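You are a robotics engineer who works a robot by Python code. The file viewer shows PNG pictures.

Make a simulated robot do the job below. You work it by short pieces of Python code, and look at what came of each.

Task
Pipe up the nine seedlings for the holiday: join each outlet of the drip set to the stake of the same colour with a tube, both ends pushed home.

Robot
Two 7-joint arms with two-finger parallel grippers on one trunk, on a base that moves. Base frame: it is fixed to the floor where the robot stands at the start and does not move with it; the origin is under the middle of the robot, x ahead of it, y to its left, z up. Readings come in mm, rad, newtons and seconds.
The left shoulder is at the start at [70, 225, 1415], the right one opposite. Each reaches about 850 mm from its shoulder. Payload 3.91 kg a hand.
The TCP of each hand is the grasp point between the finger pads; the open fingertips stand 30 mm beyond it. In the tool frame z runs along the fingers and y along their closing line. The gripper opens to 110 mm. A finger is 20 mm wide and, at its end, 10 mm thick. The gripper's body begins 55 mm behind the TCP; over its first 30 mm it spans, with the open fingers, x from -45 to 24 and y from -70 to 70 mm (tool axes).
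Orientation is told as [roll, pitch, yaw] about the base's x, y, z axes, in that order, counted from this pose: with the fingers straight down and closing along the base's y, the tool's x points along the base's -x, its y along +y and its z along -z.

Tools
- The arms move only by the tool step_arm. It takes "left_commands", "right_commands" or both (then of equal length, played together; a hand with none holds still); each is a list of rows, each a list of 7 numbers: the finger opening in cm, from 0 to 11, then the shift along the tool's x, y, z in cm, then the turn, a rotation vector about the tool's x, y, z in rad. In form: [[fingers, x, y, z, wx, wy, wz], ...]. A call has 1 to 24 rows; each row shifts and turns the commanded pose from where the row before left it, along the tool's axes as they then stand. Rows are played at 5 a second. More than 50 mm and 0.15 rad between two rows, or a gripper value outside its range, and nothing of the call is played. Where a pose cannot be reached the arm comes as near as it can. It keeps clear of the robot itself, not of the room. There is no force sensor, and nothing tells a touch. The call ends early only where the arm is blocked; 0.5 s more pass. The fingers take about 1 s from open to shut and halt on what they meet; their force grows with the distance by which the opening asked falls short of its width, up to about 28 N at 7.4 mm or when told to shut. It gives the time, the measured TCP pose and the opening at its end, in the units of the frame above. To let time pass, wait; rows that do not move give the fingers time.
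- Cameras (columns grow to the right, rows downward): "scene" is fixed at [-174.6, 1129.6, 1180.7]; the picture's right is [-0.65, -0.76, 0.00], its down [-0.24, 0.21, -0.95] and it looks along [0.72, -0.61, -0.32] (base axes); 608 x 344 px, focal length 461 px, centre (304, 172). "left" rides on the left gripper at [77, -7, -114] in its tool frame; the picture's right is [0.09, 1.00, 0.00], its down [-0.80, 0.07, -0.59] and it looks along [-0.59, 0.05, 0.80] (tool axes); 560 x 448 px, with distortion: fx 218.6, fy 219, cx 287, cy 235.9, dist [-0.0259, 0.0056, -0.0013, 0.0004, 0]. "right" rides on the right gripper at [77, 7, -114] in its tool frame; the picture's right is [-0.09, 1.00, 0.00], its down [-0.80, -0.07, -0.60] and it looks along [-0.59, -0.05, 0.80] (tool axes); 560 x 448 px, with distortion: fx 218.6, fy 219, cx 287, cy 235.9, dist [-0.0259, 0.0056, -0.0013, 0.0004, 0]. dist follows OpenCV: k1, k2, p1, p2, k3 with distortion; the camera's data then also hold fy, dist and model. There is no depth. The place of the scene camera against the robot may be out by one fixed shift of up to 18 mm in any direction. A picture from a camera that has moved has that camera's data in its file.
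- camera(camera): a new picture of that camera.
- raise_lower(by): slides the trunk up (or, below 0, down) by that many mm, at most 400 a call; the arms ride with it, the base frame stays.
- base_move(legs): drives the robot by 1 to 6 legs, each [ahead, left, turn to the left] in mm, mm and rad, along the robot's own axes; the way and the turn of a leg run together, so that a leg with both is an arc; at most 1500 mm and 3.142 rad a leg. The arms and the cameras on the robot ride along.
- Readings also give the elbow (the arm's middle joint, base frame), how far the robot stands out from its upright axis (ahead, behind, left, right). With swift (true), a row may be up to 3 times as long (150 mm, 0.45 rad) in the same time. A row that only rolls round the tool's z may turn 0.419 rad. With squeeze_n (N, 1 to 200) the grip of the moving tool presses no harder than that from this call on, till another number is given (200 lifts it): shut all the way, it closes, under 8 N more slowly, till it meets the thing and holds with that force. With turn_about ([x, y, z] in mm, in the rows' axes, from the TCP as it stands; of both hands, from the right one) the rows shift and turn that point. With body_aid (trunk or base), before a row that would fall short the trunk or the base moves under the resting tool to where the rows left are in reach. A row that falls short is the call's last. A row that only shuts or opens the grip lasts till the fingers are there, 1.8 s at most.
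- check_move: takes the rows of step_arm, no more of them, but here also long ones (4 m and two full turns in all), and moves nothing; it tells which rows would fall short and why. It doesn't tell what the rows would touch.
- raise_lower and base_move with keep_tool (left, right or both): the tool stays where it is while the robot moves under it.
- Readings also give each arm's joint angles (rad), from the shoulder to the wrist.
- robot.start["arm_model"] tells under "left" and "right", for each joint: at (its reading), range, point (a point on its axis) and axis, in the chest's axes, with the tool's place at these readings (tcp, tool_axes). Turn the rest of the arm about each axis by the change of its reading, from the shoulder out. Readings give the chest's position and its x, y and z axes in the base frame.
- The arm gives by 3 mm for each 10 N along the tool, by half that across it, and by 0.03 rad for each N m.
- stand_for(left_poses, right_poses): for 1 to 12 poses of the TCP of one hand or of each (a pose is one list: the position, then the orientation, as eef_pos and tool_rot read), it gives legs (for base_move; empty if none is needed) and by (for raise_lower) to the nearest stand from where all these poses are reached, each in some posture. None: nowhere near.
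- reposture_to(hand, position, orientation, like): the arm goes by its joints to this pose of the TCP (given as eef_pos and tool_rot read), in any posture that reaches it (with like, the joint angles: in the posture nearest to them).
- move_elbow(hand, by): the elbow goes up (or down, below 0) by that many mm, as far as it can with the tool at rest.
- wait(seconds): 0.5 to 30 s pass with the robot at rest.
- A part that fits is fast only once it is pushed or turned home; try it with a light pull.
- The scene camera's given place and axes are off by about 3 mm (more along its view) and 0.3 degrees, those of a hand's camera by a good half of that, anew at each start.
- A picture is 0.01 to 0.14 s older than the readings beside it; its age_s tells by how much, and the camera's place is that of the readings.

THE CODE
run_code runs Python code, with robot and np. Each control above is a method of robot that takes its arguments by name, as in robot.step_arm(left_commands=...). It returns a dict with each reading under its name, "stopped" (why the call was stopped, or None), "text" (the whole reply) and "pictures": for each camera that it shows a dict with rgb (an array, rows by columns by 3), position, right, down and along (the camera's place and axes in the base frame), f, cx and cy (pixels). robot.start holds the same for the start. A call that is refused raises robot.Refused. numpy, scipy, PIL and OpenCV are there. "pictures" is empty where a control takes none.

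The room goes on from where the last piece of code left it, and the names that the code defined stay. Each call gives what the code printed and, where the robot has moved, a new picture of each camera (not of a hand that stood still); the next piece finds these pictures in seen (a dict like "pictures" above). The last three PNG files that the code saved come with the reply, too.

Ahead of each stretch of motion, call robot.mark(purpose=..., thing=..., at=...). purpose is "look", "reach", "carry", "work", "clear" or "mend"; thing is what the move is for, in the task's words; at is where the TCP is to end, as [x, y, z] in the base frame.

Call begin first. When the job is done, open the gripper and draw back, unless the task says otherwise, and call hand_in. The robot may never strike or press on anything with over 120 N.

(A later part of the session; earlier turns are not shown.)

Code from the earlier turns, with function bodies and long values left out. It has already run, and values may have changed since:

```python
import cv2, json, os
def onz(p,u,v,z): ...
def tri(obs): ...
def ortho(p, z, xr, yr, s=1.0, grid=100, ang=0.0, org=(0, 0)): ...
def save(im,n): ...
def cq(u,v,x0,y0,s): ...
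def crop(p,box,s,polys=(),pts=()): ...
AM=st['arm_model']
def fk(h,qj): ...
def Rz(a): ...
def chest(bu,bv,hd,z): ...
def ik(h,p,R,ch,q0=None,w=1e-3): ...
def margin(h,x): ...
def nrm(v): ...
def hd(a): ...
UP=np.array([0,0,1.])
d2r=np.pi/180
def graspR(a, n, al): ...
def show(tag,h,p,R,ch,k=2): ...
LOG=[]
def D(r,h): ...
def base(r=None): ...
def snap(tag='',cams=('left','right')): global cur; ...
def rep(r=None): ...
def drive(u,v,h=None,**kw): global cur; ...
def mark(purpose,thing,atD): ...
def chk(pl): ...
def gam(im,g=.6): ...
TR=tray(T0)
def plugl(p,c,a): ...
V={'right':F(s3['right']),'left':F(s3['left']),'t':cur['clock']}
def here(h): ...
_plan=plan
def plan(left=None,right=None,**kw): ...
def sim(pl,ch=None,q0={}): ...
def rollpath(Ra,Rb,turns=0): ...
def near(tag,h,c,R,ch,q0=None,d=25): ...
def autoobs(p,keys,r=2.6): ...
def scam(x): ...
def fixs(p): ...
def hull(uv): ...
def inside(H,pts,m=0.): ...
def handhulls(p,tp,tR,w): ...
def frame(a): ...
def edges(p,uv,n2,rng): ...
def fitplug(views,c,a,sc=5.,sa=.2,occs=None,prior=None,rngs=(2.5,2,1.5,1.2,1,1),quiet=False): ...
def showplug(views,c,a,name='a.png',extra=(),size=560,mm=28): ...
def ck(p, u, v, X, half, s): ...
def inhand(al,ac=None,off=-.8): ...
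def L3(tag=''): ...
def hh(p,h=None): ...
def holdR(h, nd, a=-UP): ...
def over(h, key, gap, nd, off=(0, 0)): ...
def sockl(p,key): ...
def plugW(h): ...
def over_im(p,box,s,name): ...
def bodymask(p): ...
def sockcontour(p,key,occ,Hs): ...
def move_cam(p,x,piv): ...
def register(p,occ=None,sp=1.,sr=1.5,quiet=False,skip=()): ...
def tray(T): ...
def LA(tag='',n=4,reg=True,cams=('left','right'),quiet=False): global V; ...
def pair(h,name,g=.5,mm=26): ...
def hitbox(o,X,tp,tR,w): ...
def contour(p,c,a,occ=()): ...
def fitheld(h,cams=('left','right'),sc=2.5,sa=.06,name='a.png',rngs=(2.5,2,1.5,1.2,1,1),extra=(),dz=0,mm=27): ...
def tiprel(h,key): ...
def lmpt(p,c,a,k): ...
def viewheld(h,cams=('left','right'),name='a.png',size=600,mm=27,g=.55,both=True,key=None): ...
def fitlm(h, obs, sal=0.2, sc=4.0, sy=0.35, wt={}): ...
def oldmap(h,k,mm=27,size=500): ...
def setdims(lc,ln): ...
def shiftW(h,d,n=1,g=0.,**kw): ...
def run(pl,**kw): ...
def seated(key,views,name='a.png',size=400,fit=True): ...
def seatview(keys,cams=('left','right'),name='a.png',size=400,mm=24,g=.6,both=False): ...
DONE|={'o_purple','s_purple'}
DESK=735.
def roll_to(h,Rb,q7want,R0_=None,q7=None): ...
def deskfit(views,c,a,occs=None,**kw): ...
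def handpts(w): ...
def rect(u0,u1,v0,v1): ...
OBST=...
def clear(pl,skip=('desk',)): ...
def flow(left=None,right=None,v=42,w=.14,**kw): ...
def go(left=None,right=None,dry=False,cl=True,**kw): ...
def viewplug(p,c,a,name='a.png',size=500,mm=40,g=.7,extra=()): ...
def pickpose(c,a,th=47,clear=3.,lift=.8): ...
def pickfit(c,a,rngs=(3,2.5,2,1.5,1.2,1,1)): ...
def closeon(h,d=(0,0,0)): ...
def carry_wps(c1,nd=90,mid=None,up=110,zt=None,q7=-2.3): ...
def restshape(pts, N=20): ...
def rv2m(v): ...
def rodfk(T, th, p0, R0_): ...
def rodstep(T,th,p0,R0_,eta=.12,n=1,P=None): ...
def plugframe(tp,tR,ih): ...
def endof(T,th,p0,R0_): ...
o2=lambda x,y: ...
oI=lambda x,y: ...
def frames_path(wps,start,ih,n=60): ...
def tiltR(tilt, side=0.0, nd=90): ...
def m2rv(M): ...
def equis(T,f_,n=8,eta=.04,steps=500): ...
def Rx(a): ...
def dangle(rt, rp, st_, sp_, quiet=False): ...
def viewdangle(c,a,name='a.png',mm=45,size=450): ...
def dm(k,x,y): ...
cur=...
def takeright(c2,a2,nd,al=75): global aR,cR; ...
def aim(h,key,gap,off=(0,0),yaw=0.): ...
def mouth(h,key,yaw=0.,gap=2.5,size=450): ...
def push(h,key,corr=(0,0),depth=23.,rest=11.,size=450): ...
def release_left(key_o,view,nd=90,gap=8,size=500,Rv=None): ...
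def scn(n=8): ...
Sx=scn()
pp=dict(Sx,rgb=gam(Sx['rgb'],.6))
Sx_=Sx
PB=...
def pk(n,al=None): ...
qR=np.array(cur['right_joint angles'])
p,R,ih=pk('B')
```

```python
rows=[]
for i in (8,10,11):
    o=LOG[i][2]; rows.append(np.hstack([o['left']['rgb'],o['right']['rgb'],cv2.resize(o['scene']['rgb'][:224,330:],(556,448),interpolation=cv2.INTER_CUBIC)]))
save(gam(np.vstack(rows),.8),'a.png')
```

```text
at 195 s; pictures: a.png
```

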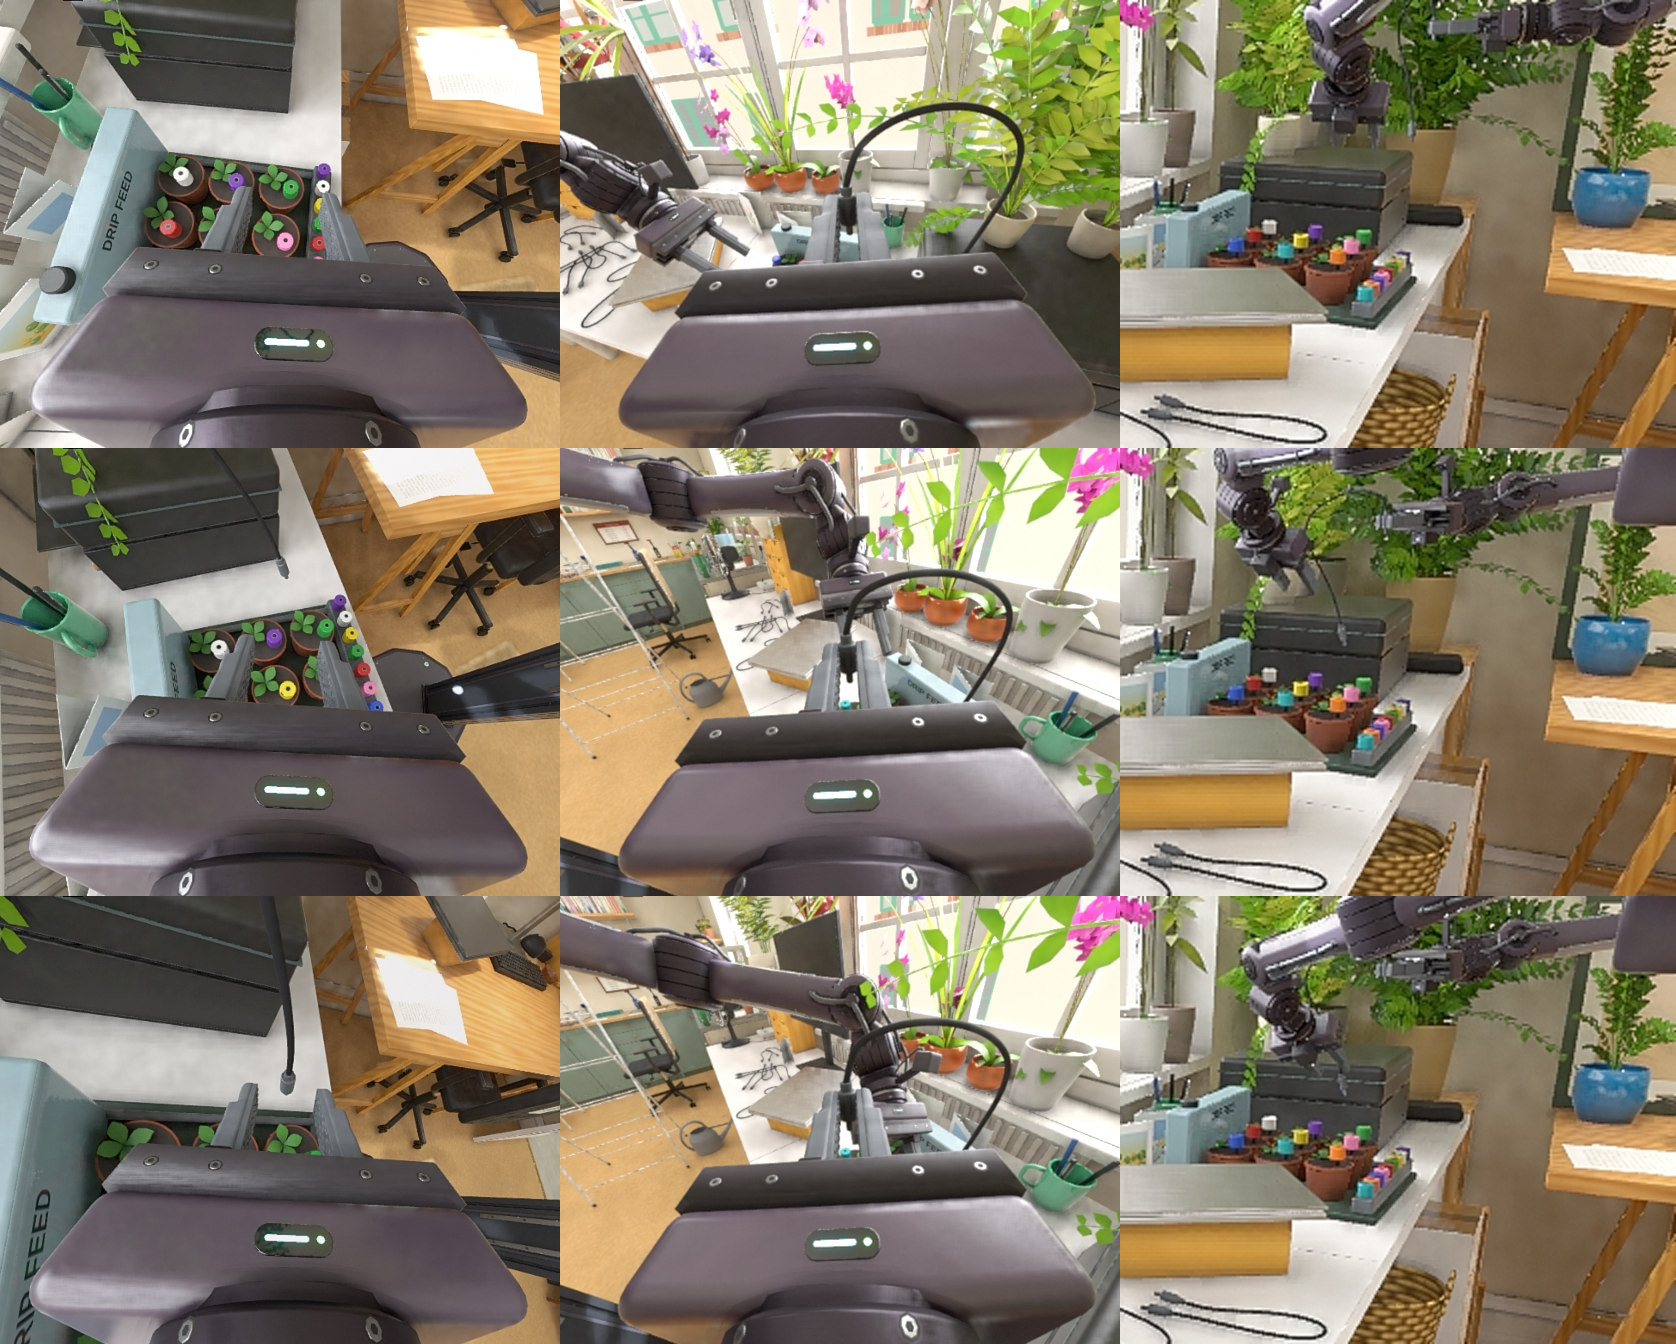

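```python
p,R,ih=pk('B')
for b in [(61,280),(61,350),(100,300),(100,350),(130,330)]:
  for z in (1230,1297):
    show('B %s %d'%(b,z),'right',p,R,chest(*b,0,z),k=1)
ch0=chest(0,0,0,1297); qL=np.array(cur['left_joint angles'])
for rel in [(560,130,1000),(560,230,1000),(520,230,1050),(480,200,1050)]:
    for nd in (70,90):
        near('%s %d'%(rel,nd),'left',np.array(rel,float),graspR(-UP,hd(nd*d2r),52*d2r),ch0,qL,d=0)
for rel in [(470,-235,1105),(430,-130,1130),(400,-100,1130)]:
    for nd in (-122,-135):
      for al in (52,72):
        near('%s %d %d'%(rel,nd,al),'right',np.array(rel,float),graspR(-UP,hd(nd*d2r),al*d2r),ch0,qR,d=0)
```

```text
B (61, 280) 1230 9 | 0.55 q=[ 0.97  0.15 -1.3   0.76 -0.61 -1.03  2.2 ] el=[ 378.   27. 1066.]
B (61, 280) 1297 9 | 0.37 q=[ 0.83 -0.04 -1.13  0.43 -0.08 -0.91  1.65] el=[ 353.   81. 1101.]
B (61, 350) 1230 10 | 0.73 q=[ 0.81  0.33 -1.07  0.95 -0.38 -1.08  1.83] el=[ 345.   43. 1038.]
B (61, 350) 1297 8 | 0.58 q=[ 0.8   0.18 -1.15  0.62 -0.2  -0.89  1.74] el=[ 348.   88. 1096.]
B (100, 300) 1230 9 | 0.72 q=[ 0.75  0.31 -1.1   1.1  -0.37 -1.22  1.89] el=[ 371.   -3. 1023.]
B (100, 300) 1297 9 | 0.60 q=[ 0.74  0.2  -1.2   0.84 -0.18 -1.05  1.81] el=[ 372.   30. 1082.]
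B (100, 350) 1230 9 | 0.83 q=[ 0.74  0.43 -1.09  1.16 -0.45 -1.16  1.94] el=[ 363.   14. 1031.]
B (100, 350) 1297 9 | 0.73 q=[ 0.74  0.32 -1.2   0.91 -0.25 -1.    1.87] el=[ 367.   44. 1087.]
B (130, 330) 1230 9 | 0.78 q=[ 0.71  0.45 -1.11  1.27 -0.49 -1.23  2.04] el=[ 384.  -13. 1026.]
B (130, 330) 1297 9 | 0.77 q=[ 0.76  0.37 -1.32  1.04 -0.37 -1.06  2.09] el=[ 398.   13. 1093.]
(560, 130, 1000) 70 e0.000 m0.25 [ 1.68  0.55 -2.32  1.13 -0.3   1.17 -2.32] [ 329.  366. 1315.]
(560, 130, 1000) 90 e0.000 m0.35 [ 1.68  0.76 -2.22  1.41 -0.25  0.8  -2.09] [ 293.  418. 1313.]
(560, 230, 1000) 70 e0.000 m0.15 [ 1.7   0.63 -2.41  1.01 -0.4   1.35 -2.53] [ 316.  387. 1316.]
(560, 230, 1000) 90 e0.000 m0.37 [ 1.67  0.89 -2.19  1.28 -0.44  0.98 -2.33] [ 268.  445. 1308.]
(520, 230, 1050) 70 e0.000 m0.15 [ 1.9   0.78 -2.41  1.29 -0.6   1.26 -2.61] [ 281.  423. 1356.]
(520, 230, 1050) 90 e0.000 m0.45 [ 1.79  1.07 -2.11  1.52 -0.65  0.9  -2.39] [ 224.  477. 1323.]
(480, 200, 1050) 70 e0.000 m0.26 [ 1.91  0.9  -2.31  1.52 -0.69  1.09 -2.61] [ 257.  447. 1351.]
(480, 200, 1050) 90 e0.000 m0.41 [ 1.84  1.16 -2.16  1.73 -0.6   0.78 -2.31] [ 200.  490. 1324.]
(470, -235, 1105) -122 52 e0.000 m0.39 [-0.25  1.79  0.01  2.12 -0.38  0.37 -1.79] [ 101. -521. 1356.]
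(470, -235, 1105) -122 72 e0.000 m0.43 [ 0.13  1.67 -0.58  2.08  0.01  0.49 -1.9 ] [  80. -528. 1318.]
(470, -235, 1105) -135 52 e0.000 m0.28 [ 0.18  1.66 -0.35  2.23 -0.49  0.1  -1.69] [  80. -527. 1320.]
(470, -235, 1105) -135 72 e0.000 m0.30 [ 0.23  1.74 -0.77  2.21  0.16  0.2  -1.82] [  71. -526. 1335.]
(430, -130, 1130) -122 52 e0.000 m0.17 [ 0.71  1.34 -0.66  2.34 -0.84  0.02 -1.68] [ 131. -517. 1245.]
(430, -130, 1130) -122 72 e0.000 m0.16 [ 0.37  1.55 -0.72  2.36 -0.14  0.14 -1.89] [  87. -528. 1283.]
(430, -130, 1130) -135 52 e0.000 m0.07 [ 0.7   1.33 -0.65  2.44 -0.85 -0.24 -1.48] [ 132. -516. 1242.]
(430, -130, 1130) -135 72 e0.000 m0.04 [ 0.33  1.57 -0.76  2.47 -0.01 -0.17 -1.87] [  85. -528. 1287.]
(400, -100, 1130) -122 52 e0.000 m0.06 [ 0.73  1.3  -0.69  2.45 -0.86 -0.09 -1.6 ] [ 139. -514. 1238.]
(400, -100, 1130) -122 72 e0.000 m0.05 [ 0.35  1.53 -0.74  2.46 -0.12  0.02 -1.92] [  88. -527. 1278.]
(400, -100, 1130) -135 52 e0.026 m0.02 [ 0.35  0.76 -0.13  2.49 -1.45 -0.45 -1.47] [ 160. -432. 1097.]
(400, -100, 1130) -135 72 e0.125 m0.02 [ 2.01  1.49 -2.55  2.49  0.12 -0.13 -1.92] [ 104. -526. 1296.]
at 195 s; pictures: none, as the robot has not moved
```

```python
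def relp(p,b):   # desk pose at the stand b -> the same pose against the robot as it stands now
    bu,bv,bh=base(); Rr_=Rz(bh-(b[2] if len(b)>2 else 0)); return np.array([bu,bv,0])+Rr_@(np.array(p,float)-[b[0],b[1],0]),Rr_
print(base())
p,R,ih=pk('B',50); bB=(100,350)
```

```text
(np.float64(60.963328570506114), np.float64(-365.807562209428), -0.381)
at 195 s; pictures: none, as the robot has not moved
```

```python
H0=-.381
def stands(n,al=None,hs=(H0,0),us=(100,150),vs=(),z=1297):
    p,R,ih=pk(n,al)
    for h in hs:
        for u in us:
            for v in vs: show('%s h%.2f (%d,%d)'%(n,h,u,v),'right',p,R,chest(u,v,h,z),k=1)
stands('B',50,hs=(H0,-.15),us=(130,160),vs=(300,400,480))
ch0=chest(0,0,H0,1297)
for rel in [(560,130,1000),(520,130,1050),(560,50,1000),(500,200,1050)]:
    for nd in (70,90):
        near('%s %d'%(rel,nd),'left',np.array(rel,float),graspR(-UP,hd(nd*d2r),52*d2r),ch0,qL,d=0)
for rel in [(470,-235,1105),(470,-150,1090),(430,-130,1090)]:
    for nd in (-122,):
      for al in (52,72):
        near('%s %d %d'%(rel,nd,al),'right',np.array(rel,float),graspR(-UP,hd(nd*d2r),al*d2r),ch0,qR,d=0)
print(cur['text'])
```

```text
B h-0.38 (130,300) 0
B h-0.38 (130,400) 8 | 0.28 q=[ 0.82 -0.13 -1.34  0.48 -0.1  -0.79  1.59] el=[ 332.  136. 1100.]
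B h-0.38 (130,480) 8 | 0.40 q=[ 0.82  0.   -1.23  0.51 -0.1  -0.7   1.47] el=[ 322.  178. 1098.]
B h-0.38 (160,300) 7 | 0.19 q=[ 0.75 -0.21 -1.43  0.59 -0.04 -0.97  1.65] el=[ 353.   66. 1088.]
B h-0.38 (160,400) 8 | 0.44 q=[ 0.77  0.04 -1.39  0.77 -0.11 -0.91  1.65] el=[ 338.   93. 1085.]
B h-0.38 (160,480) 8 | 0.57 q=[ 0.8   0.17 -1.34  0.78 -0.16 -0.8   1.62] el=[ 327.  135. 1091.]
B h-0.15 (130,300) 7 | 0.46 q=[ 0.75  0.06 -1.33  0.79 -0.09 -1.05  1.76] el=[ 368.   34. 1080.]
B h-0.15 (130,400) 8 | 0.70 q=[ 0.76  0.3  -1.31  0.93 -0.19 -0.96  1.81] el=[ 354.   66. 1088.]
B h-0.15 (130,480) 8 | 0.83 q=[ 0.75  0.43 -1.27  0.94 -0.22 -0.84  1.77] el=[ 340.  109. 1097.]
B h-0.15 (160,300) 9 | 0.56 q=[ 0.71  0.16 -1.37  0.97 -0.1  -1.13  1.82] el=[ 384.    8. 1074.]
B h-0.15 (160,400) 9 | 0.79 q=[ 0.71  0.39 -1.33  1.09 -0.17 -1.02  1.83] el=[ 365.   43. 1084.]
B h-0.15 (160,480) 7 | 0.93 q=[ 0.76  0.53 -1.37  1.1  -0.25 -0.88  1.91] el=[ 357.   84. 1105.]
(560, 130, 1000) 70 e0.000 m0.13 [ 1.9   1.2  -2.43  1.47 -0.59  1.01 -2.57] [ 356.  393. 1323.]
(560, 130, 1000) 90 e0.000 m0.51 [ 1.64  1.46 -2.05  1.69 -0.56  0.68 -2.34] [ 300.  438. 1293.]
(520, 130, 1050) 70 e0.000 m0.31 [ 1.84  1.41 -2.08  1.67 -0.98  0.88 -2.69] [ 313.  430. 1306.]
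(520, 130, 1050) 90 e0.000 m0.62 [ 1.6   1.64 -1.84  1.9  -0.73  0.63 -2.33] [ 255.  461. 1293.]
(560, 50, 1000) 70 e0.000 m0.24 [ 1.81  1.09 -2.32  1.53 -0.43  0.89 -2.35] [ 380.  367. 1321.]
(560, 50, 1000) 90 e0.000 m0.45 [ 1.67  1.31 -2.11  1.74 -0.4   0.55 -2.15] [ 338.  411. 1297.]
(500, 200, 1050) 70 e0.000 m0.02 [ 1.71  1.54 -1.91  1.61 -1.25  0.9  -2.98] [ 282.  449. 1296.]
(500, 200, 1050) 90 e0.000 m0.49 [ 1.51  1.79 -1.74  1.86 -0.86  0.74 -2.51] [ 213.  474. 1298.]
(470, -235, 1105) -122 52 e0.000 m0.44 [ 1.14  0.8  -1.06  1.73 -1.03  0.21 -2.1 ] [  91. -501. 1214.]
(470, -235, 1105) -122 72 e0.000 m0.76 [ 0.91  0.89 -1.    1.75 -0.68  0.41 -2.18] [  48. -504. 1181.]
(470, -150, 1090) -122 52 e0.000 m0.50 [ 1.1   0.65 -1.1   1.8  -0.97  0.02 -2.  ] [ 124. -476. 1192.]
(470, -150, 1090) -122 72 e0.000 m0.68 [ 0.87  0.76 -1.06  1.83 -0.61  0.2  -2.16] [  74. -483. 1156.]
(430, -130, 1090) -122 52 e0.000 m0.53 [ 1.1   0.73 -1.15  1.98 -0.91 -0.03 -1.9 ] [ 106. -488. 1197.]
(430, -130, 1090) -122 72 e0.000 m0.52 [ 0.83  0.83 -1.09  1.99 -0.54  0.13 -2.12] [  51. -492. 1158.]
clock: 195.0
left_eef_pos: [725.9, -198.0, 930.1]
left_tool_rot: [-0.03, 0.972, 1.921]
left_gripper_width: 29.7
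left_joint angles: [1.426, 0.925, -2.11, 1.656, -0.045, 0.3, -1.991]
left_elbow: [455.5, 139.9, 1259.2]
right_eef_pos: [647.8, -359.0, 814.4]
right_tool_rot: [0.011, 1.349, -2.789]
right_gripper_width: 23.5
right_joint angles: [-0.002, 0.457, -1.094, 1.506, 0.691, 0.002, -2.674]
right_elbow: [273.2, -655.5, 1019.9]
right joints allow a turn about the tool's z of: [3.84, -1.047]
trunk travel left (down, up): [-792.0, 148.0]
robot x, y, heading: [192.3, -317.1, -0.001]
stands out: [572.0, 265.0, 533.0, 420.0]
chest position: [198.4, -311.8, 1296.7]
chest axes: [[1.0, -0.0013, -0.0032], [0.0013, 1.0, -0.0008], [0.0032, 0.0008, 1.0]]
at 195 s; pictures: none, as the robot has not moved
```

```python
def insq(col,b,z=1297,alR=72,alL=52,nL=90,nR=178):
    ch=chest(*b,z); o=[]
    for h,key,al,nd,q0,ac,off in(('left','s_'+col,alL,nL,qL,2.5,-.8),('right','o_'+col,alR,nR,qR,4,-2)):
        c,a=inhand(al*d2r,ac=ac,off=off); R=graspR(-UP,hd(nd*d2r),al*d2r); p=TR[key]+UP*11-R@c
        x,e,pts=ik(h,p,R,ch,q0); o.append('%s e%.2f m%.2f %s'%(h[0],e,margin(h,x).min(),np.array2string(x,precision=2)))
    print(col,b,' | '.join(o))
for col in('green','yellow','red','pink','blue','orange','teal'):
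    vo=TR['o_'+col][1]
    for b in [(61,round(vo+200),H0),(100,round(vo+150),0),(100,round(vo+200),-.2)]: insq(col,b)
print(fk('left',np.zeros(7))[2].round(),fk('left',np.zeros(7))[0])
```

```text
green (61, -305, -0.381) l e0.00 m0.55 [ 1.24  0.5  -2.01  1.4  -0.07  0.11 -1.89] | r e0.00 m0.30 [ 0.02  0.44 -1.09  1.55  0.64 -0.14 -2.7 ]
green (100, -355, 0) l e0.00 m0.57 [ 1.2   0.17 -1.97  1.28 -0.22  0.2  -2.03] | r e0.00 m0.28 [-0.29  0.52 -1.02  1.69  1.04 -0.11 -2.72]
green (100, -305, -0.2) l e0.00 m0.69 [ 1.14  0.31 -1.88  1.34 -0.22  0.08 -2.02] | r e0.00 m0.33 [-0.17  0.59 -1.05  1.69  0.84 -0.11 -2.68]
yellow (61, -340, -0.381) l e0.00 m0.48 [ 1.29  0.7  -2.09  1.28 -0.03  0.42 -1.95] | r e0.00 m0.30 [ 0.01  0.45 -1.09  1.55  0.64 -0.14 -2.7 ]
yellow (100, -390, 0) l e0.00 m0.64 [ 1.22  0.33 -1.93  1.09 -0.3   0.51 -2.17] | r e0.00 m0.28 [-0.29  0.52 -1.02  1.7   1.04 -0.1  -2.72]
yellow (100, -340, -0.2) l e0.00 m0.49 [ 1.29  0.49 -2.07  1.26 -0.09  0.39 -1.98] | r e0.00 m0.33 [-0.18  0.59 -1.05  1.69  0.84 -0.11 -2.68]
red (61, -270, -0.381) l e0.00 m0.53 [ 1.2   0.27 -2.03  0.58 -0.06  0.71 -1.86] | r e0.00 m0.30 [ 0.02  0.44 -1.09  1.54  0.63 -0.14 -2.7 ]
red (100, -320, 0) l e0.06 m0.09 [ 1.09 -0.26 -2.24  0.12 -0.    0.9  -1.79] | r e0.00 m0.28 [-0.28  0.52 -1.02  1.69  1.04 -0.11 -2.72]
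red (100, -270, -0.2) l e0.00 m0.44 [ 1.18  0.04 -1.99  0.49 -0.2   0.71 -1.98] | r e0.00 m0.33 [-0.17  0.59 -1.05  1.68  0.84 -0.11 -2.67]
pink (61, -235, -0.381) l e0.00 m0.53 [ 1.25  0.54 -2.03  1.42 -0.05  0.12 -1.9 ] | r e0.00 m0.30 [ 0.02  0.44 -1.09  1.54  0.63 -0.14 -2.7 ]
pink (100, -285, 0) l e0.00 m0.52 [ 1.24  0.19 -2.04  1.3  -0.15  0.22 -1.98] | r e0.00 m0.28 [-0.28  0.52 -1.01  1.69  1.03 -0.11 -2.72]
pink (100, -235, -0.2) l e0.00 m0.56 [ 1.22  0.32 -2.01  1.38 -0.12  0.1  -1.94] | r e0.00 m0.33 [-0.17  0.59 -1.05  1.68  0.84 -0.11 -2.67]
blue (61, -200, -0.381) l e0.00 m0.53 [ 1.21  0.31 -2.03  0.61 -0.06  0.72 -1.87] | r e0.00 m0.30 [ 0.03  0.44 -1.09  1.54  0.63 -0.14 -2.7 ]
blue (100, -250, 0) l e0.05 m0.09 [ 1.1  -0.24 -2.23  0.12 -0.    0.93 -1.8 ] | r e0.00 m0.28 [-0.28  0.52 -1.01  1.69  1.03 -0.11 -2.72]
blue (100, -200, -0.2) l e0.00 m0.48 [ 1.19  0.08 -2.    0.54 -0.18  0.71 -1.97] | r e0.00 m0.33 [-0.16  0.58 -1.04  1.68  0.83 -0.12 -2.67]
orange (61, -165, -0.381) l e0.00 m0.51 [ 1.26  0.58 -2.05  1.45 -0.04  0.14 -1.91] | r e0.00 m0.30 [ 0.03  0.43 -1.09  1.53  0.63 -0.14 -2.7 ]
orange (100, -215, 0) l e0.00 m0.51 [ 1.25  0.23 -2.05  1.32 -0.15  0.24 -1.99] | r e0.00 m0.28 [-0.27  0.52 -1.01  1.69  1.03 -0.12 -2.72]
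orange (100, -165, -0.2) l e0.00 m0.54 [ 1.24  0.36 -2.03  1.41 -0.1   0.11 -1.94] | r e0.00 m0.33 [-0.16  0.58 -1.04  1.68  0.83 -0.12 -2.67]
teal (61, -130, -0.381) l e0.00 m0.62 [ 1.22  0.37 -1.94  0.99 -0.14  0.38 -1.91] | r e0.00 m0.30 [ 0.03  0.43 -1.09  1.53  0.63 -0.14 -2.7 ]
teal (100, -180, 0) l e0.00 m0.36 [ 1.14 -0.04 -1.83  0.74 -0.4   0.48 -2.19] | r e0.00 m0.29 [-0.27  0.52 -1.01  1.69  1.03 -0.12 -2.72]
teal (100, -130, -0.2) l e0.00 m0.54 [ 1.18  0.14 -1.88  0.92 -0.25  0.36 -2.01] | r e0.00 m0.33 [-0.16  0.58 -1.04  1.67  0.83 -0.12 -2.67]
[[  66.  152.    1.]
 [  66.  222.    1.]
 [  66.  222.  -89.]
 [  87.  223. -299.]
 [  68.  223. -584.]
 [  68.  223. -659.]
 [  68.  224. -714.]] [  68.5  223.8 -849.1]
at 195 s; pictures: none, as the robot has not moved
```

```python
bB=(140,420,-.12); p,R,ih=pk('B',50)
pre=p-R[:,2]*270; pt,Rr_=relp(pre,bB); Rt=Rr_@R; print(pre,pt,Rt[:,2])
tp,tR=here('right'); f,ro=roll_to('right',Rt,1.8); print('roll',ro)
wR=[(.14,tp-tR[:,2]*52+[0,0,12],tR,2.4),(.4,[410,-520,925],f(.25,.18),2.6),(.6,[440,-480,975],f(.55,.47),2.6),(.8,[470,-470,985],f(.8,.76),2.6),(1,pt,Rt,2.6)]
bu,bv,_=base()
pL=np.array([bu+540,bv+60,1030.]); RL=graspR(-UP,hd(80*d2r),52*d2r)
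wL=[(.6,pL,RL,3.2),(1,None,None,3.2)]
pl,sw=flow(wL,wR); clear(pl); chk(pl); sim(pl); print(sw)
print('left after travel',np.array([*bB[:2],0])+Rz(bB[2]-H0)@(pL-[bu,bv,0]),(Rz(bB[2]-H0)@RL)[:,2])
```

```text
[585.2 248.2 971.8] [ 446.7 -646.7  971.8] [ 0.4 -0.5 -0.8]
roll 3.632343954594215
left clearance {'pots': '57@0'}
right clearance {'pots': '31@0'}
rows 24 | right hand would fall short: row 11, 12, 13, 14, 15, 16, 17, 18, 19, 20, 21, 22, 23, 24 (row 11: the arm would meet the robot's body; short by 5.0 mm and 0.087 rad; another posture of the arm reaches the last pose; with body_aid the robot looks for a place from which the rows are in reach)
left 0 e0.000 [ 1.42  0.92 -2.11  1.65 -0.04  0.31 -1.99] [ 475.  -40. 1259.]
left 4 e0.000 [ 1.69  1.22 -2.18  1.78 -0.34  0.55 -2.15] [ 426.   30. 1301.]
left 8 e0.000 [ 1.81  1.32 -2.19  1.79 -0.52  0.66 -2.25] [ 404.   50. 1309.]
left 12 e0.000 [ 1.84  1.34 -2.19  1.78 -0.56  0.68 -2.28] [ 399.   54. 1309.]
left 16 e0.000 [ 1.84  1.34 -2.19  1.78 -0.56  0.68 -2.28] [ 399.   54. 1309.]
left 20 e0.000 [ 1.84  1.34 -2.19  1.78 -0.56  0.68 -2.28] [ 399.   54. 1309.]
left 24 e0.000 [ 1.84  1.34 -2.19  1.78 -0.56  0.68 -2.28] [ 399.   54. 1309.]
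right 0 e0.000 [-0.    0.46 -1.09  1.5   0.69  0.   -2.67] [  10. -710. 1019.]
right 4 e0.000 [-0.19  0.53 -1.09  1.89  0.82 -0.18 -2.67] [ -43. -711. 1032.]
right 8 e0.000 [-0.31  0.19 -1.04  2.06  1.03 -0.44 -2.52] [ -44. -606. 1009.]
right 12 e0.000 [-0.35 -0.21 -1.    1.98  1.21 -0.43 -2.23] [  -8. -494. 1020.]
right 16 e0.020 [-0.19 -0.38 -0.99  1.82  1.45 -0.48 -1.64] [  54. -465. 1028.]
right 20 e0.135 [-0.18 -0.38 -0.9   1.85  1.45 -0.51 -0.99] [  59. -468. 1026.]
right 24 e0.065 [-0.12 -0.38 -0.54  1.98  1.45 -0.63 -0.77] [  77. -481. 1022.]
True
left after travel [ 646.2  617.3 1030. ] [ 0.1 -0.8 -0.6]
at 195 s; pictures: scene
```

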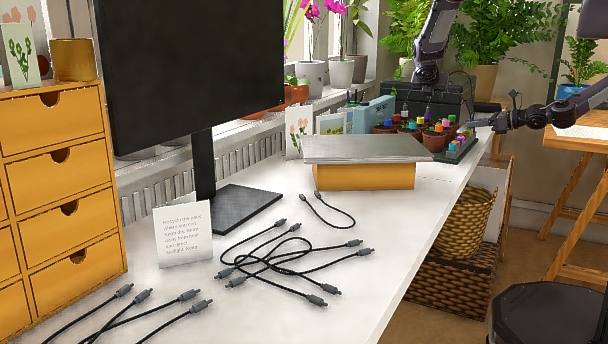

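```python
def chk2(h,wpsA,wpsB,b):
    # wpsA from here; wpsB (desk poses at the stand b) after the drive
    pa=_plan(**{h:wpsA},starts={h:here(h)},w=.14); end=(pa[1][h][0][-1],pa[1][h][1][-1])
    wb=[(t,relp(p,b)[0],relp(p,b)[1]@R,g) for t,p,R,g in wpsB]
    pb=_plan(**{h:wb},starts={h:end},w=.14)
    pl=({h+'_commands':pa[0][h+'_commands']+pb[0][h+'_commands']},{h:(np.r_[pa[1][h][0],pb[1][h][0][1:]],np.r_[pa[1][h][1],pb[1][h][1][1:]])})
    print(len(pa[0][h+'_commands']),len(pb[0][h+'_commands'])); chk(pl); sim(pl)
def atstand(p,R,b):
    bu,bv,bh=base(); Rr_=Rz(b[2]-bh); return np.array([b[0],b[1],0])+Rr_@(np.array(p,float)-[bu,bv,0]),Rr_@R
pT=np.array([430,-540,955.]); RT0=graspR(-UP,hd(172*d2r),68*d2r); RT=RT0@Rz(1.6)
f,ro=rollpath(tR,RT); print(ro)
wR=[(.28,tp-tR[:,2]*52+[0,0,12],tR,2.4),(.6,[412,-552,900],f(.45,.3),2.6),(1,pT,RT,2.6)]
p1,R1=atstand(pT,RT,bB); pre=p-R[:,2]*60; f2,ro2=rollpath(R1,R); print(p1,ro2)
wB=[(.6,p-R[:,2]*170+[10,0,0],f2(.75,.75),2.6),(1,pre,R,2.6)]
chk2('right',wR,wB,bB)
```

```text
1.632454563669174
[541.5 346.9 955. ] 2.0095483754285626
16 18
rows 34 | every row is in reach
right 0 e0.000 [-0.    0.46 -1.09  1.5   0.69  0.   -2.67] [  10. -710. 1019.]
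right 4 e0.000 [-0.16  0.59 -1.09  1.83  0.77 -0.1  -2.63] [ -39. -728. 1038.]
right 8 e0.000 [-0.24  0.53 -1.01  2.02  0.76 -0.28 -2.31] [ -56. -707. 1035.]
right 12 e0.000 [-0.3   0.43 -0.93  2.1   0.74 -0.36 -1.94] [ -62. -675. 1026.]
right 16 e0.000 [-0.34  0.34 -0.87  2.12  0.71 -0.41 -1.64] [ -65. -647. 1021.]
right 20 e0.000 [-0.35  0.21 -0.75  2.09  0.75 -0.49 -1.41] [ -53. -611. 1013.]
right 24 e0.000 [-0.3  -0.   -0.58  2.01  0.79 -0.64 -1.12] [ -17. -562. 1005.]
right 28 e0.000 [-0.16 -0.21 -0.35  1.84  0.81 -0.74 -0.84] [  44. -525. 1005.]
right 32 e0.000 [ 0.08 -0.35 -0.08  1.46  0.8  -0.65 -0.44] [ 124. -519. 1018.]
right 34 e0.000 [ 0.16 -0.36 -0.01  1.3   0.79 -0.57 -0.29] [ 146. -524. 1024.]
at 195 s; pictures: scene
```

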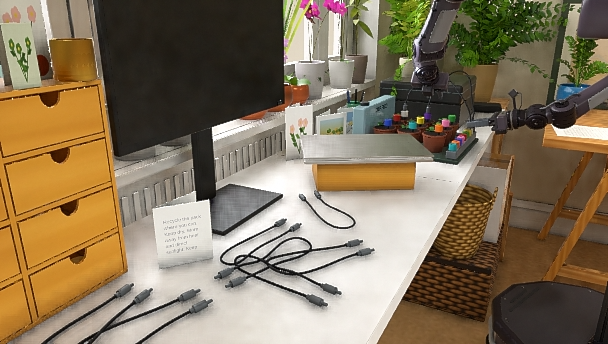

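```python
mark('clear','plug in the white outlet',pT)
ok=go(wL,wR,w=.13)
if ok:
    mark('reach','tube beside the books',p); drive(*bB); print(cur['text']); rep(); L3('standB')
```

```text
left clearance {'pots': '57@0'}
right clearance {'pots': '31@0'}
rows 18 | every row is in reach
clock: 203.8
left_eef_pos: [362.0, 823.3, 1028.6]
left_tool_rot: [-0.006, 0.912, 2.039]
left_gripper_width: 31.6
left_joint angles: [1.82, 1.346, -2.168, 1.799, -0.569, 0.663, -2.283]
left_elbow: [-20.2, 989.2, 1306.6]
right_eef_pos: [369.7, 534.6, 954.8]
right_tool_rot: [-1.192, -0.026, 2.072]
right_gripper_width: 25.7
right_joint angles: [-0.342, 0.347, -0.866, 2.128, 0.705, -0.405, -1.634]
right_elbow: [39.5, 149.1, 1022.4]
trunk travel left (down, up): [-792.0, 148.0]
robot x, y, heading: [-30.6, 452.9, 0.271]
stands out: [526.0, 265.0, 583.0, 385.0]
chest position: [-28.5, 455.1, 1296.8]
chest axes: [[0.9639, 0.2663, -0.0027], [-0.2663, 0.9639, -0.0008], [0.0024, 0.0015, 1.0]]
left [ 641.6  630.3 1028.6] z [ 0.08 -0.79 -0.61] w 31.6 q [1.82, 1.346, -2.168, 1.799, -0.569, 0.663, -2.283] el [ 348.2  926.1 1306.6]
right [541.6 359.3 954.8] z [ 0.92  0.12 -0.37] w 25.7 q [-0.342, 0.347, -0.866, 2.128, 0.705, -0.405, -1.634] el [  92.   123.8 1022.4]
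base [139.573, 431.942, -0.109] chest z 1296.8 stopped None t 203.8
at 204 s; pictures: scene, right, left
```

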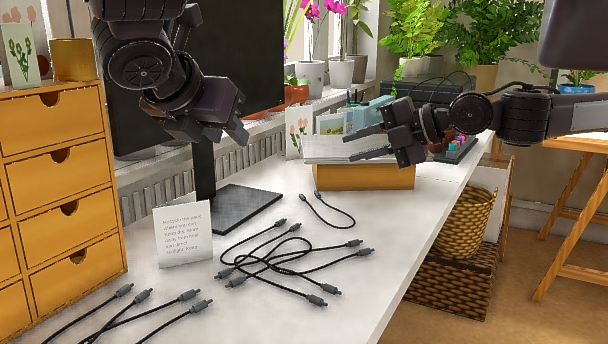

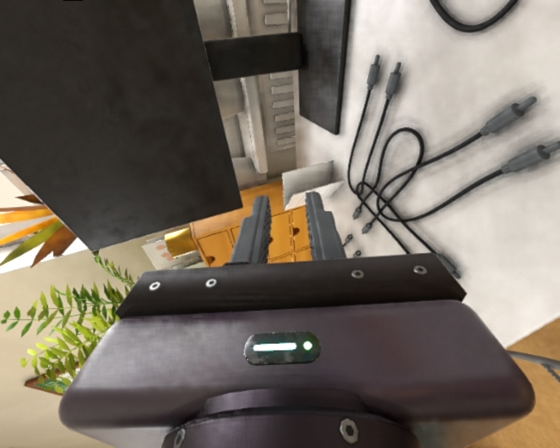

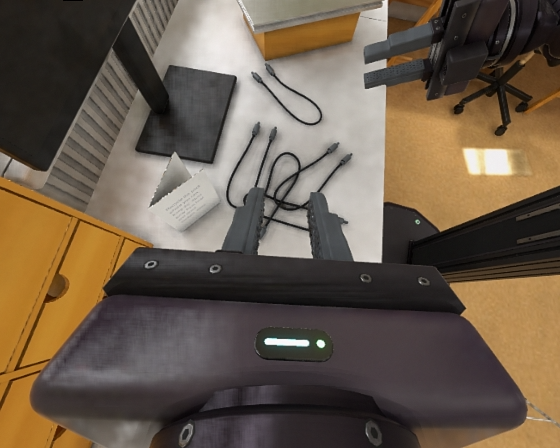

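```python
LA('standB',n=6,reg=False); V['scene']=scn(4)
g=lambda p,k=.5:dict(p,rgb=gam(p['rgb'],k))
save(crop(g(V['right']),(330,110,470,290),7),'a.png'); save(crop(g(V['left']),(210,110,370,245),8),'b.png')
cB,aB=np.array([741,135,742.]),nrm(hd(-36*d2r)+UP*.07)
save(crop(g(V['left'],.7),(230,0,380,130),8,plugl(V['left'],cB,aB)+[[[*x,z] for x in OBST['books'][0]+OBST['books'][0][:1]] for z in (830,857)]),'c.png')
```

```text
at 204 s; pictures: a.png, b.png, c.png
```

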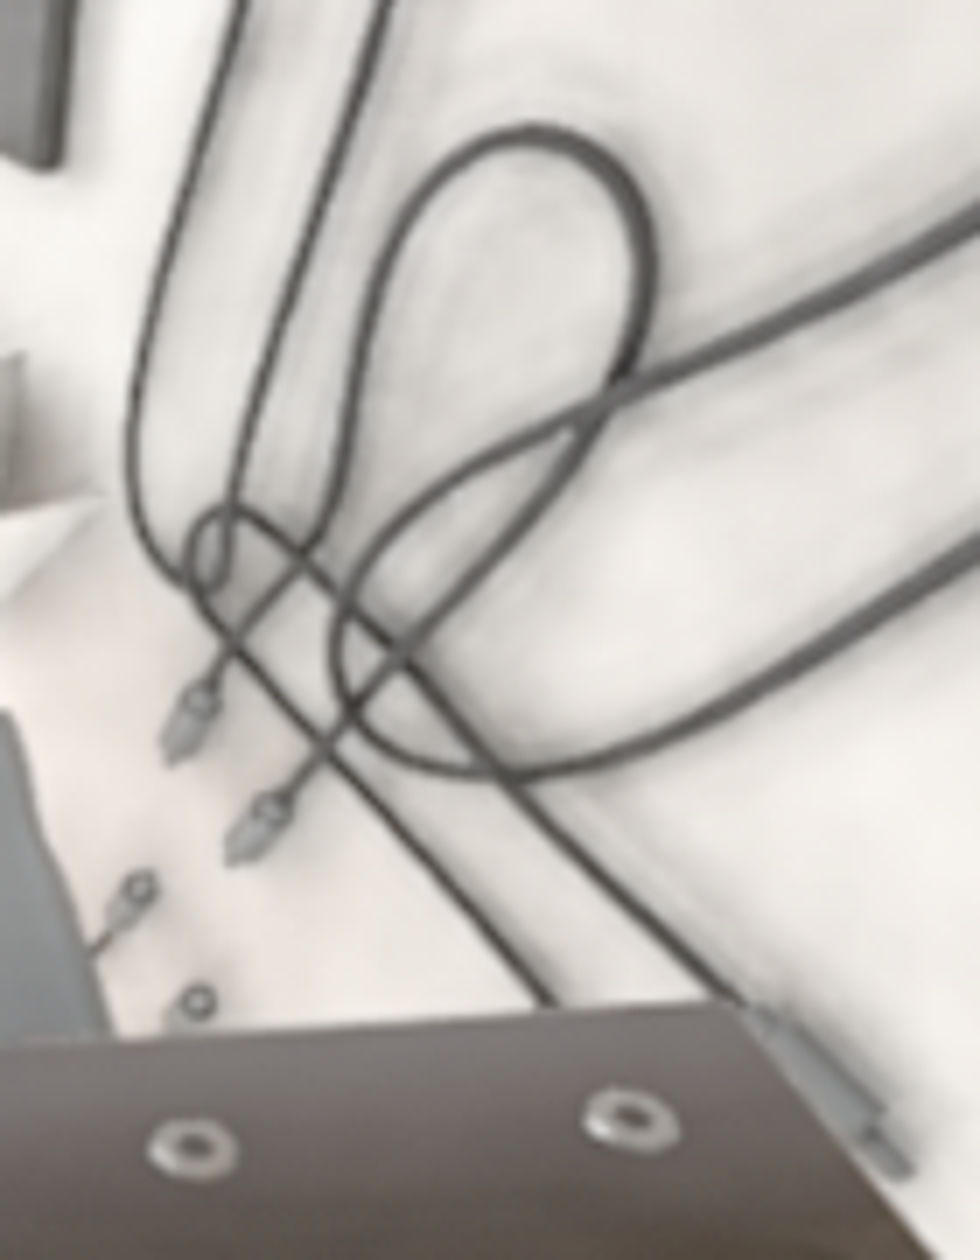

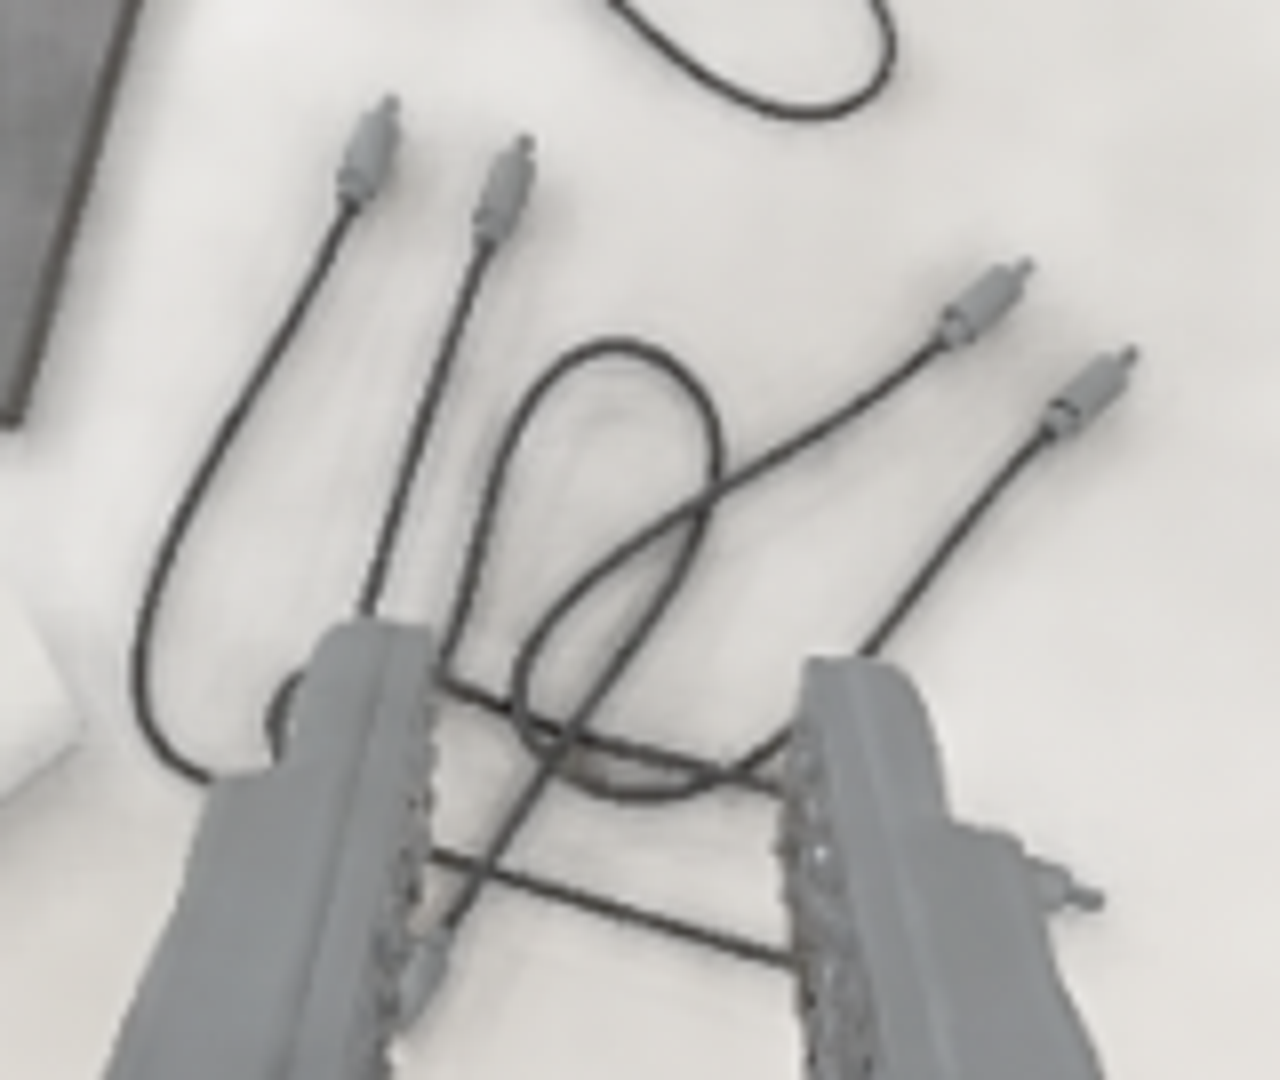

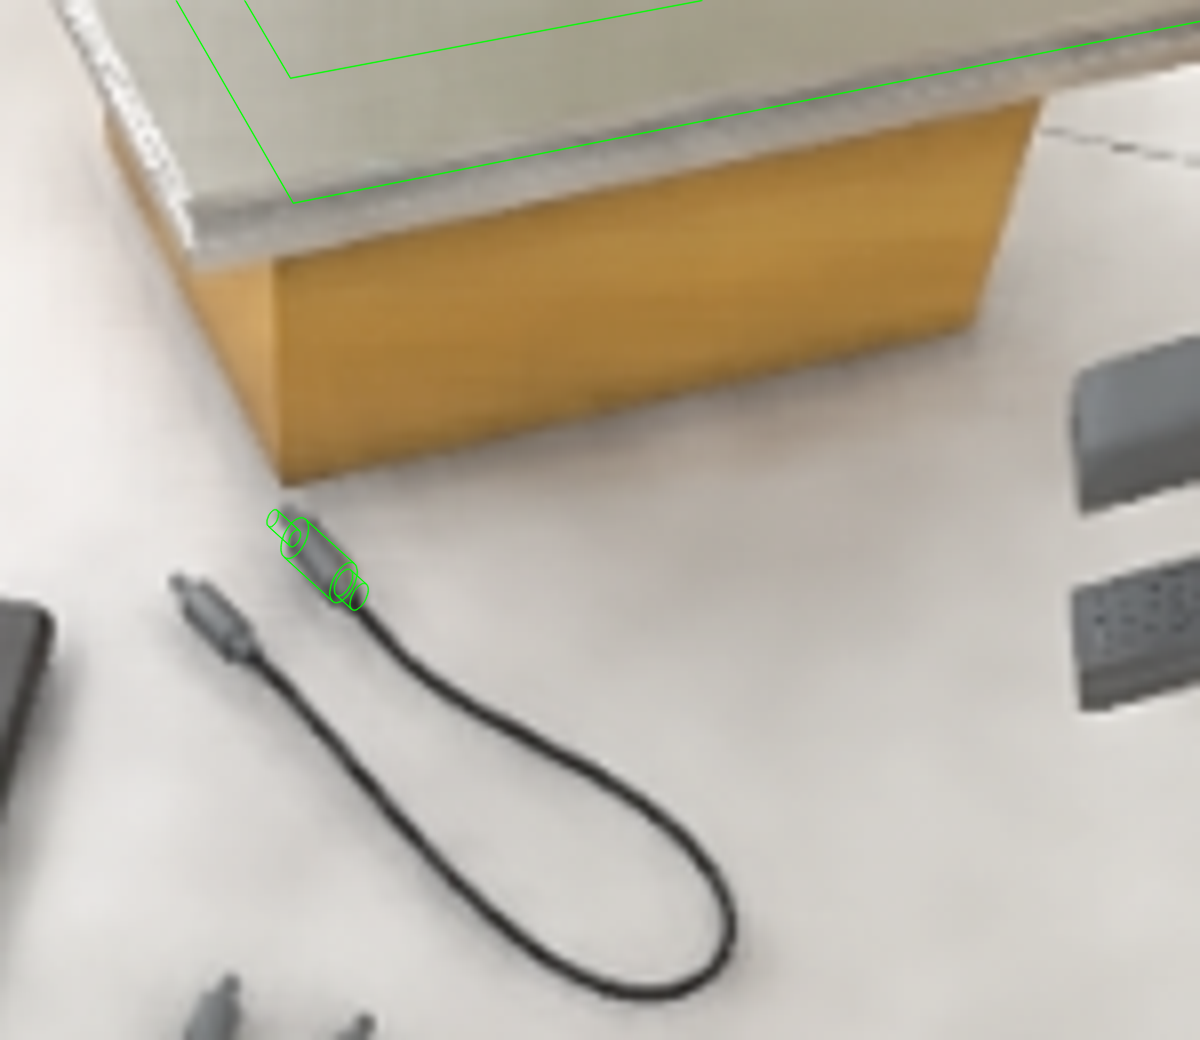

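```python
save(np.hstack([crop(g(Sx_,.8),(290,120,440,200),6)]),'a.png')
cB,aB=fitplug([V['left'],V['scene']],cB,aB,sc=4,sa=.15,prior=lambda c,a:np.array([(c[2]-742)/.8,(a[2]-.07)/.05]),rngs=(3,2.5,2,1.5,1.2,1,1))
print(np.degrees(np.arctan2(aB[1],aB[0])))
showplug([V['left'],V['scene']],cB,aB,'b.png',size=400,mm=40)
```

```text
plug [740.1 134.8 741.7] [ 0.691 -0.717  0.093] sd [0.48, 1.07, 0.66] [0.025, 0.016] bias [0.01, 0.03] n [92, 70] rms 0.29
-46.02549837305342
at 204 s; pictures: a.png, b.png
```

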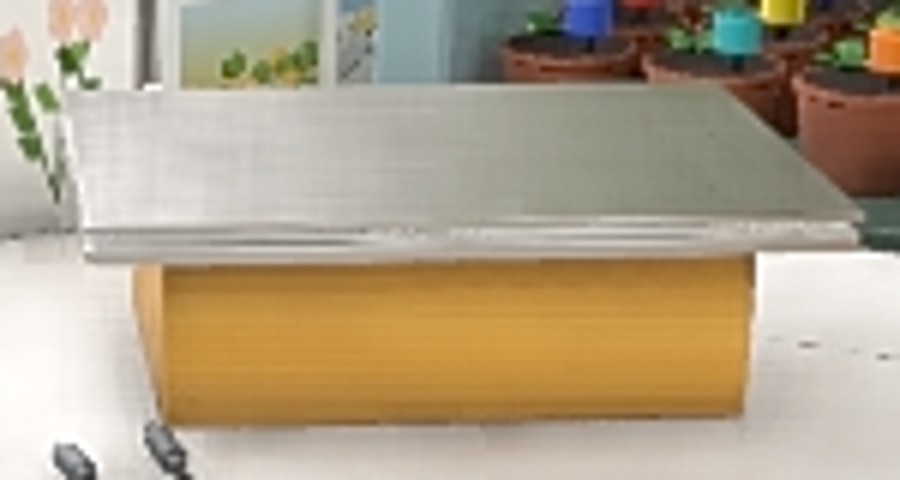

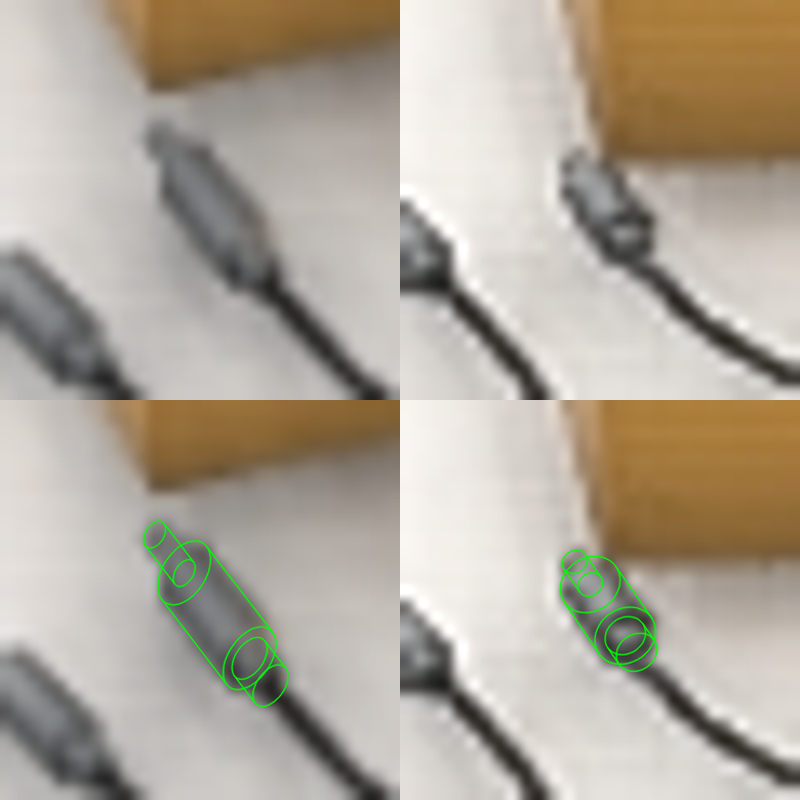

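```python
L_=V['left']; cl=lambda x,y:(L_,*cq(x,y,230,0,8)); cs=lambda x,y:(Sx_,*cq(x,y,290,120,6))
print('top corner',tri([cl(192,204),cs(84,230)])); print('under corner',tri([cl(195,268),cs(86,263)]))
print('low book top',tri([cl(275,260),cs(163,266)]),'bottom',tri([cl(282,487),cs(163,427)]))
for z in (815,825,835): print(z,onz(*cl(192,204),z),onz(*cl(1190,14),z),onz(*cs(84,230),z),onz(*cs(862,214),z))
```

```text
top corner (array([772.7, 144.4, 836.8]), [1.3, 1.3])
under corner (array([773.1, 142.5, 821.5]), [0.7, 0.7])
low book top (array([754.3, 114.2, 812.4]), [2.9, 2.9]) bottom (array([759.7,  96.6, 734.5]), [0.1, 0.1])
815 [781.  106.4 815. ] [499.4 -56.9 815. ] [804.9  85.2 815. ] [ 508.8 -100.2  815. ]
825 [777.  122.9 825. ] [503.6 -35.6 825. ] [789.9 113.8 825. ] [502.  -66.5 825. ]
835 [773.  139.4 835. ] [507.8 -14.4 835. ] [774.9 142.3 835. ] [495.2 -32.9 835. ]
at 204 s; pictures: none, as the robot has not moved
```

```python
OBST['books']=([(495,-22),(613,-220),(890,-54),(773,143)],818,838)
OBST['lowbook']=([(575,-14),(660,-155),(845,-45),(760,97)],735,820)
p,R,ih=pickpose(cB,aB,50); tp,tR=here('right'); f2,ro2=rollpath(tR,R); print(ro2)
pre=p-R[:,2]*55; mark('reach','plug of the tube beside the books',p)
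wB=[(.6,p-R[:,2]*160+[10,0,0],f2(.75,.78),2.6),(1,pre,R,2.6)]
pl,sw=flow(None,wB+[]); clear(pl)
clear(plan(right=[(.8,pre,R,2.6),(1,p,R,2.6)]))
if go(None,wB,cl=False): rep(); LA('preB',n=3,reg=False)
```

```text
2.1351754901487134
right clearance {'books': '39@18', 'lowbook': '64@19'}
right clearance {'books': '26@22', 'mfoot': '65@22', 'lowbook': '30@22'}
rows 19 | every row is in reach
left [ 642.6  631.1 1028.6] z [ 0.08 -0.79 -0.61] w 31.6 q [1.822, 1.353, -2.168, 1.806, -0.571, 0.661, -2.286] el [ 347.7  927.1 1304.8]
right [702.1 174.4 808.3] z [ 0.45 -0.46 -0.76] w 25.7 q [0.269, -0.122, -0.361, 1.15, 0.958, -0.785, 0.152] el [ 286.8  232.7 1013.9]
base [139.703, 431.998, -0.107] chest z 1298.0 stopped None t 208.1
at 208 s; pictures: scene, right
```

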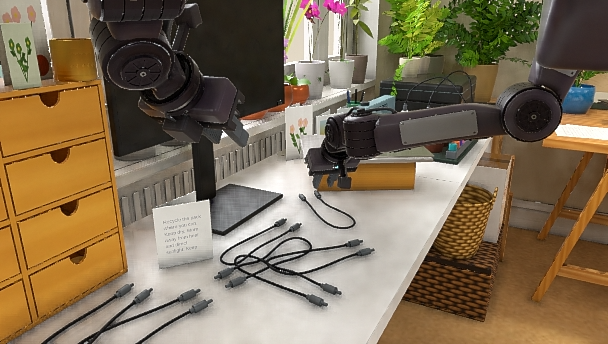

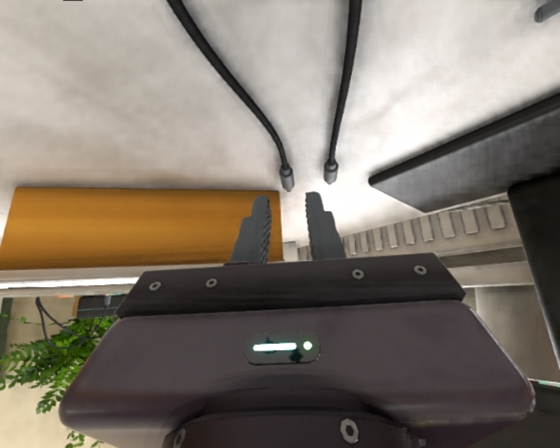

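```python
def pickfit(c,a,h='right',more=(),rngs=(3,2.5,2,1.5,1.2,1,1),zs=.8):
    p=V[h]; pri=lambda c,a:np.array([(c[2]-DESK-6-11*max(a[2],0))/zs,(a[2]-.07)/.05])
    c,a=fitplug([p,*more],c,a,sc=2,sa=.1,prior=pri,occs=[dict(hand=(p['tp'],p['tR'],p['w']),hulls=hh(p,h))]+[()]*len(more),rngs=rngs); viewplug(p,c,a,size=400,mm=30)
    print('tcp',p['tp'],'lowest corner %.1f'%((p['tp']+p['tR']@np.array([9.6,0,30]))[2]-DESK),'in tool',p['tR'].T@(c-p['tp']),'az %.1f'%np.degrees(np.arctan2(a[1],a[0]))); return c,a
cB,aB=pickfit(cB,aB,more=[L_])
```

```text
plug [741.5 132.4 742.3] [ 0.709 -0.697  0.105] sd [0.45, 0.51, 0.36] [0.008, 0.007] bias [0.17, -0.06] n [79, 83] rms 0.50
tcp [701.3 174.7 808.3] lowest corner 44.2 in tool [-2.  -0.7 88.1] az -44.5
at 208 s; pictures: a.png
```

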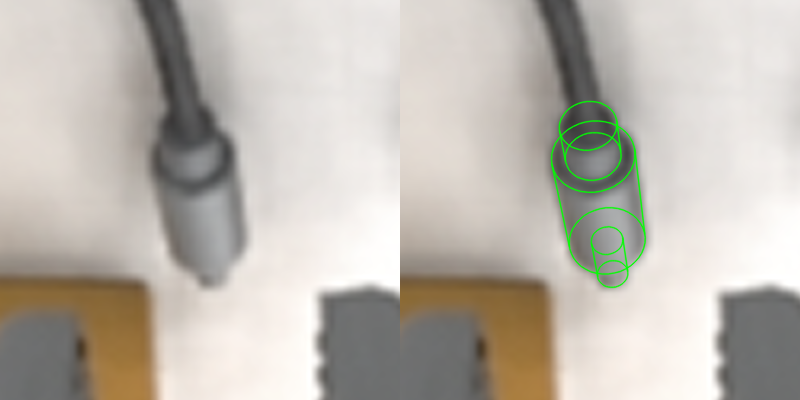

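```python
p,R,ih=pickpose(cB,aB,50,lift=2.); mark('reach','plug of the tube beside the books',p); Rp=V['right']
run(plan(right=[(1,p,R,2.6)],v=16)); LA('atB',n=3,reg=False,cams=('right',)); cB2,aB2=pickfit(cB,aB,more=[Rp]); p,R,ih=pickpose(cB2,aB2,50); print('to go',p-V['right']['tp'],ih)
```

```text
plug [742.  131.8 741.9] [ 0.711 -0.695  0.106] sd [0.62, 0.68, 0.42] [0.006, 0.004] bias [0.18, 0.2] n [74, 79] rms 0.45
tcp [728.1 147.2 765.3] lowest corner 1.1 in tool [-0.9 -1.2 31.3] az -44.3
to go [ 0.1 -1.9 -0.4] (array([ 0.1, -0. , 30.1]), array([-0.8, -0. ,  0.6]))
at 210 s; pictures: scene, right, a.png
```

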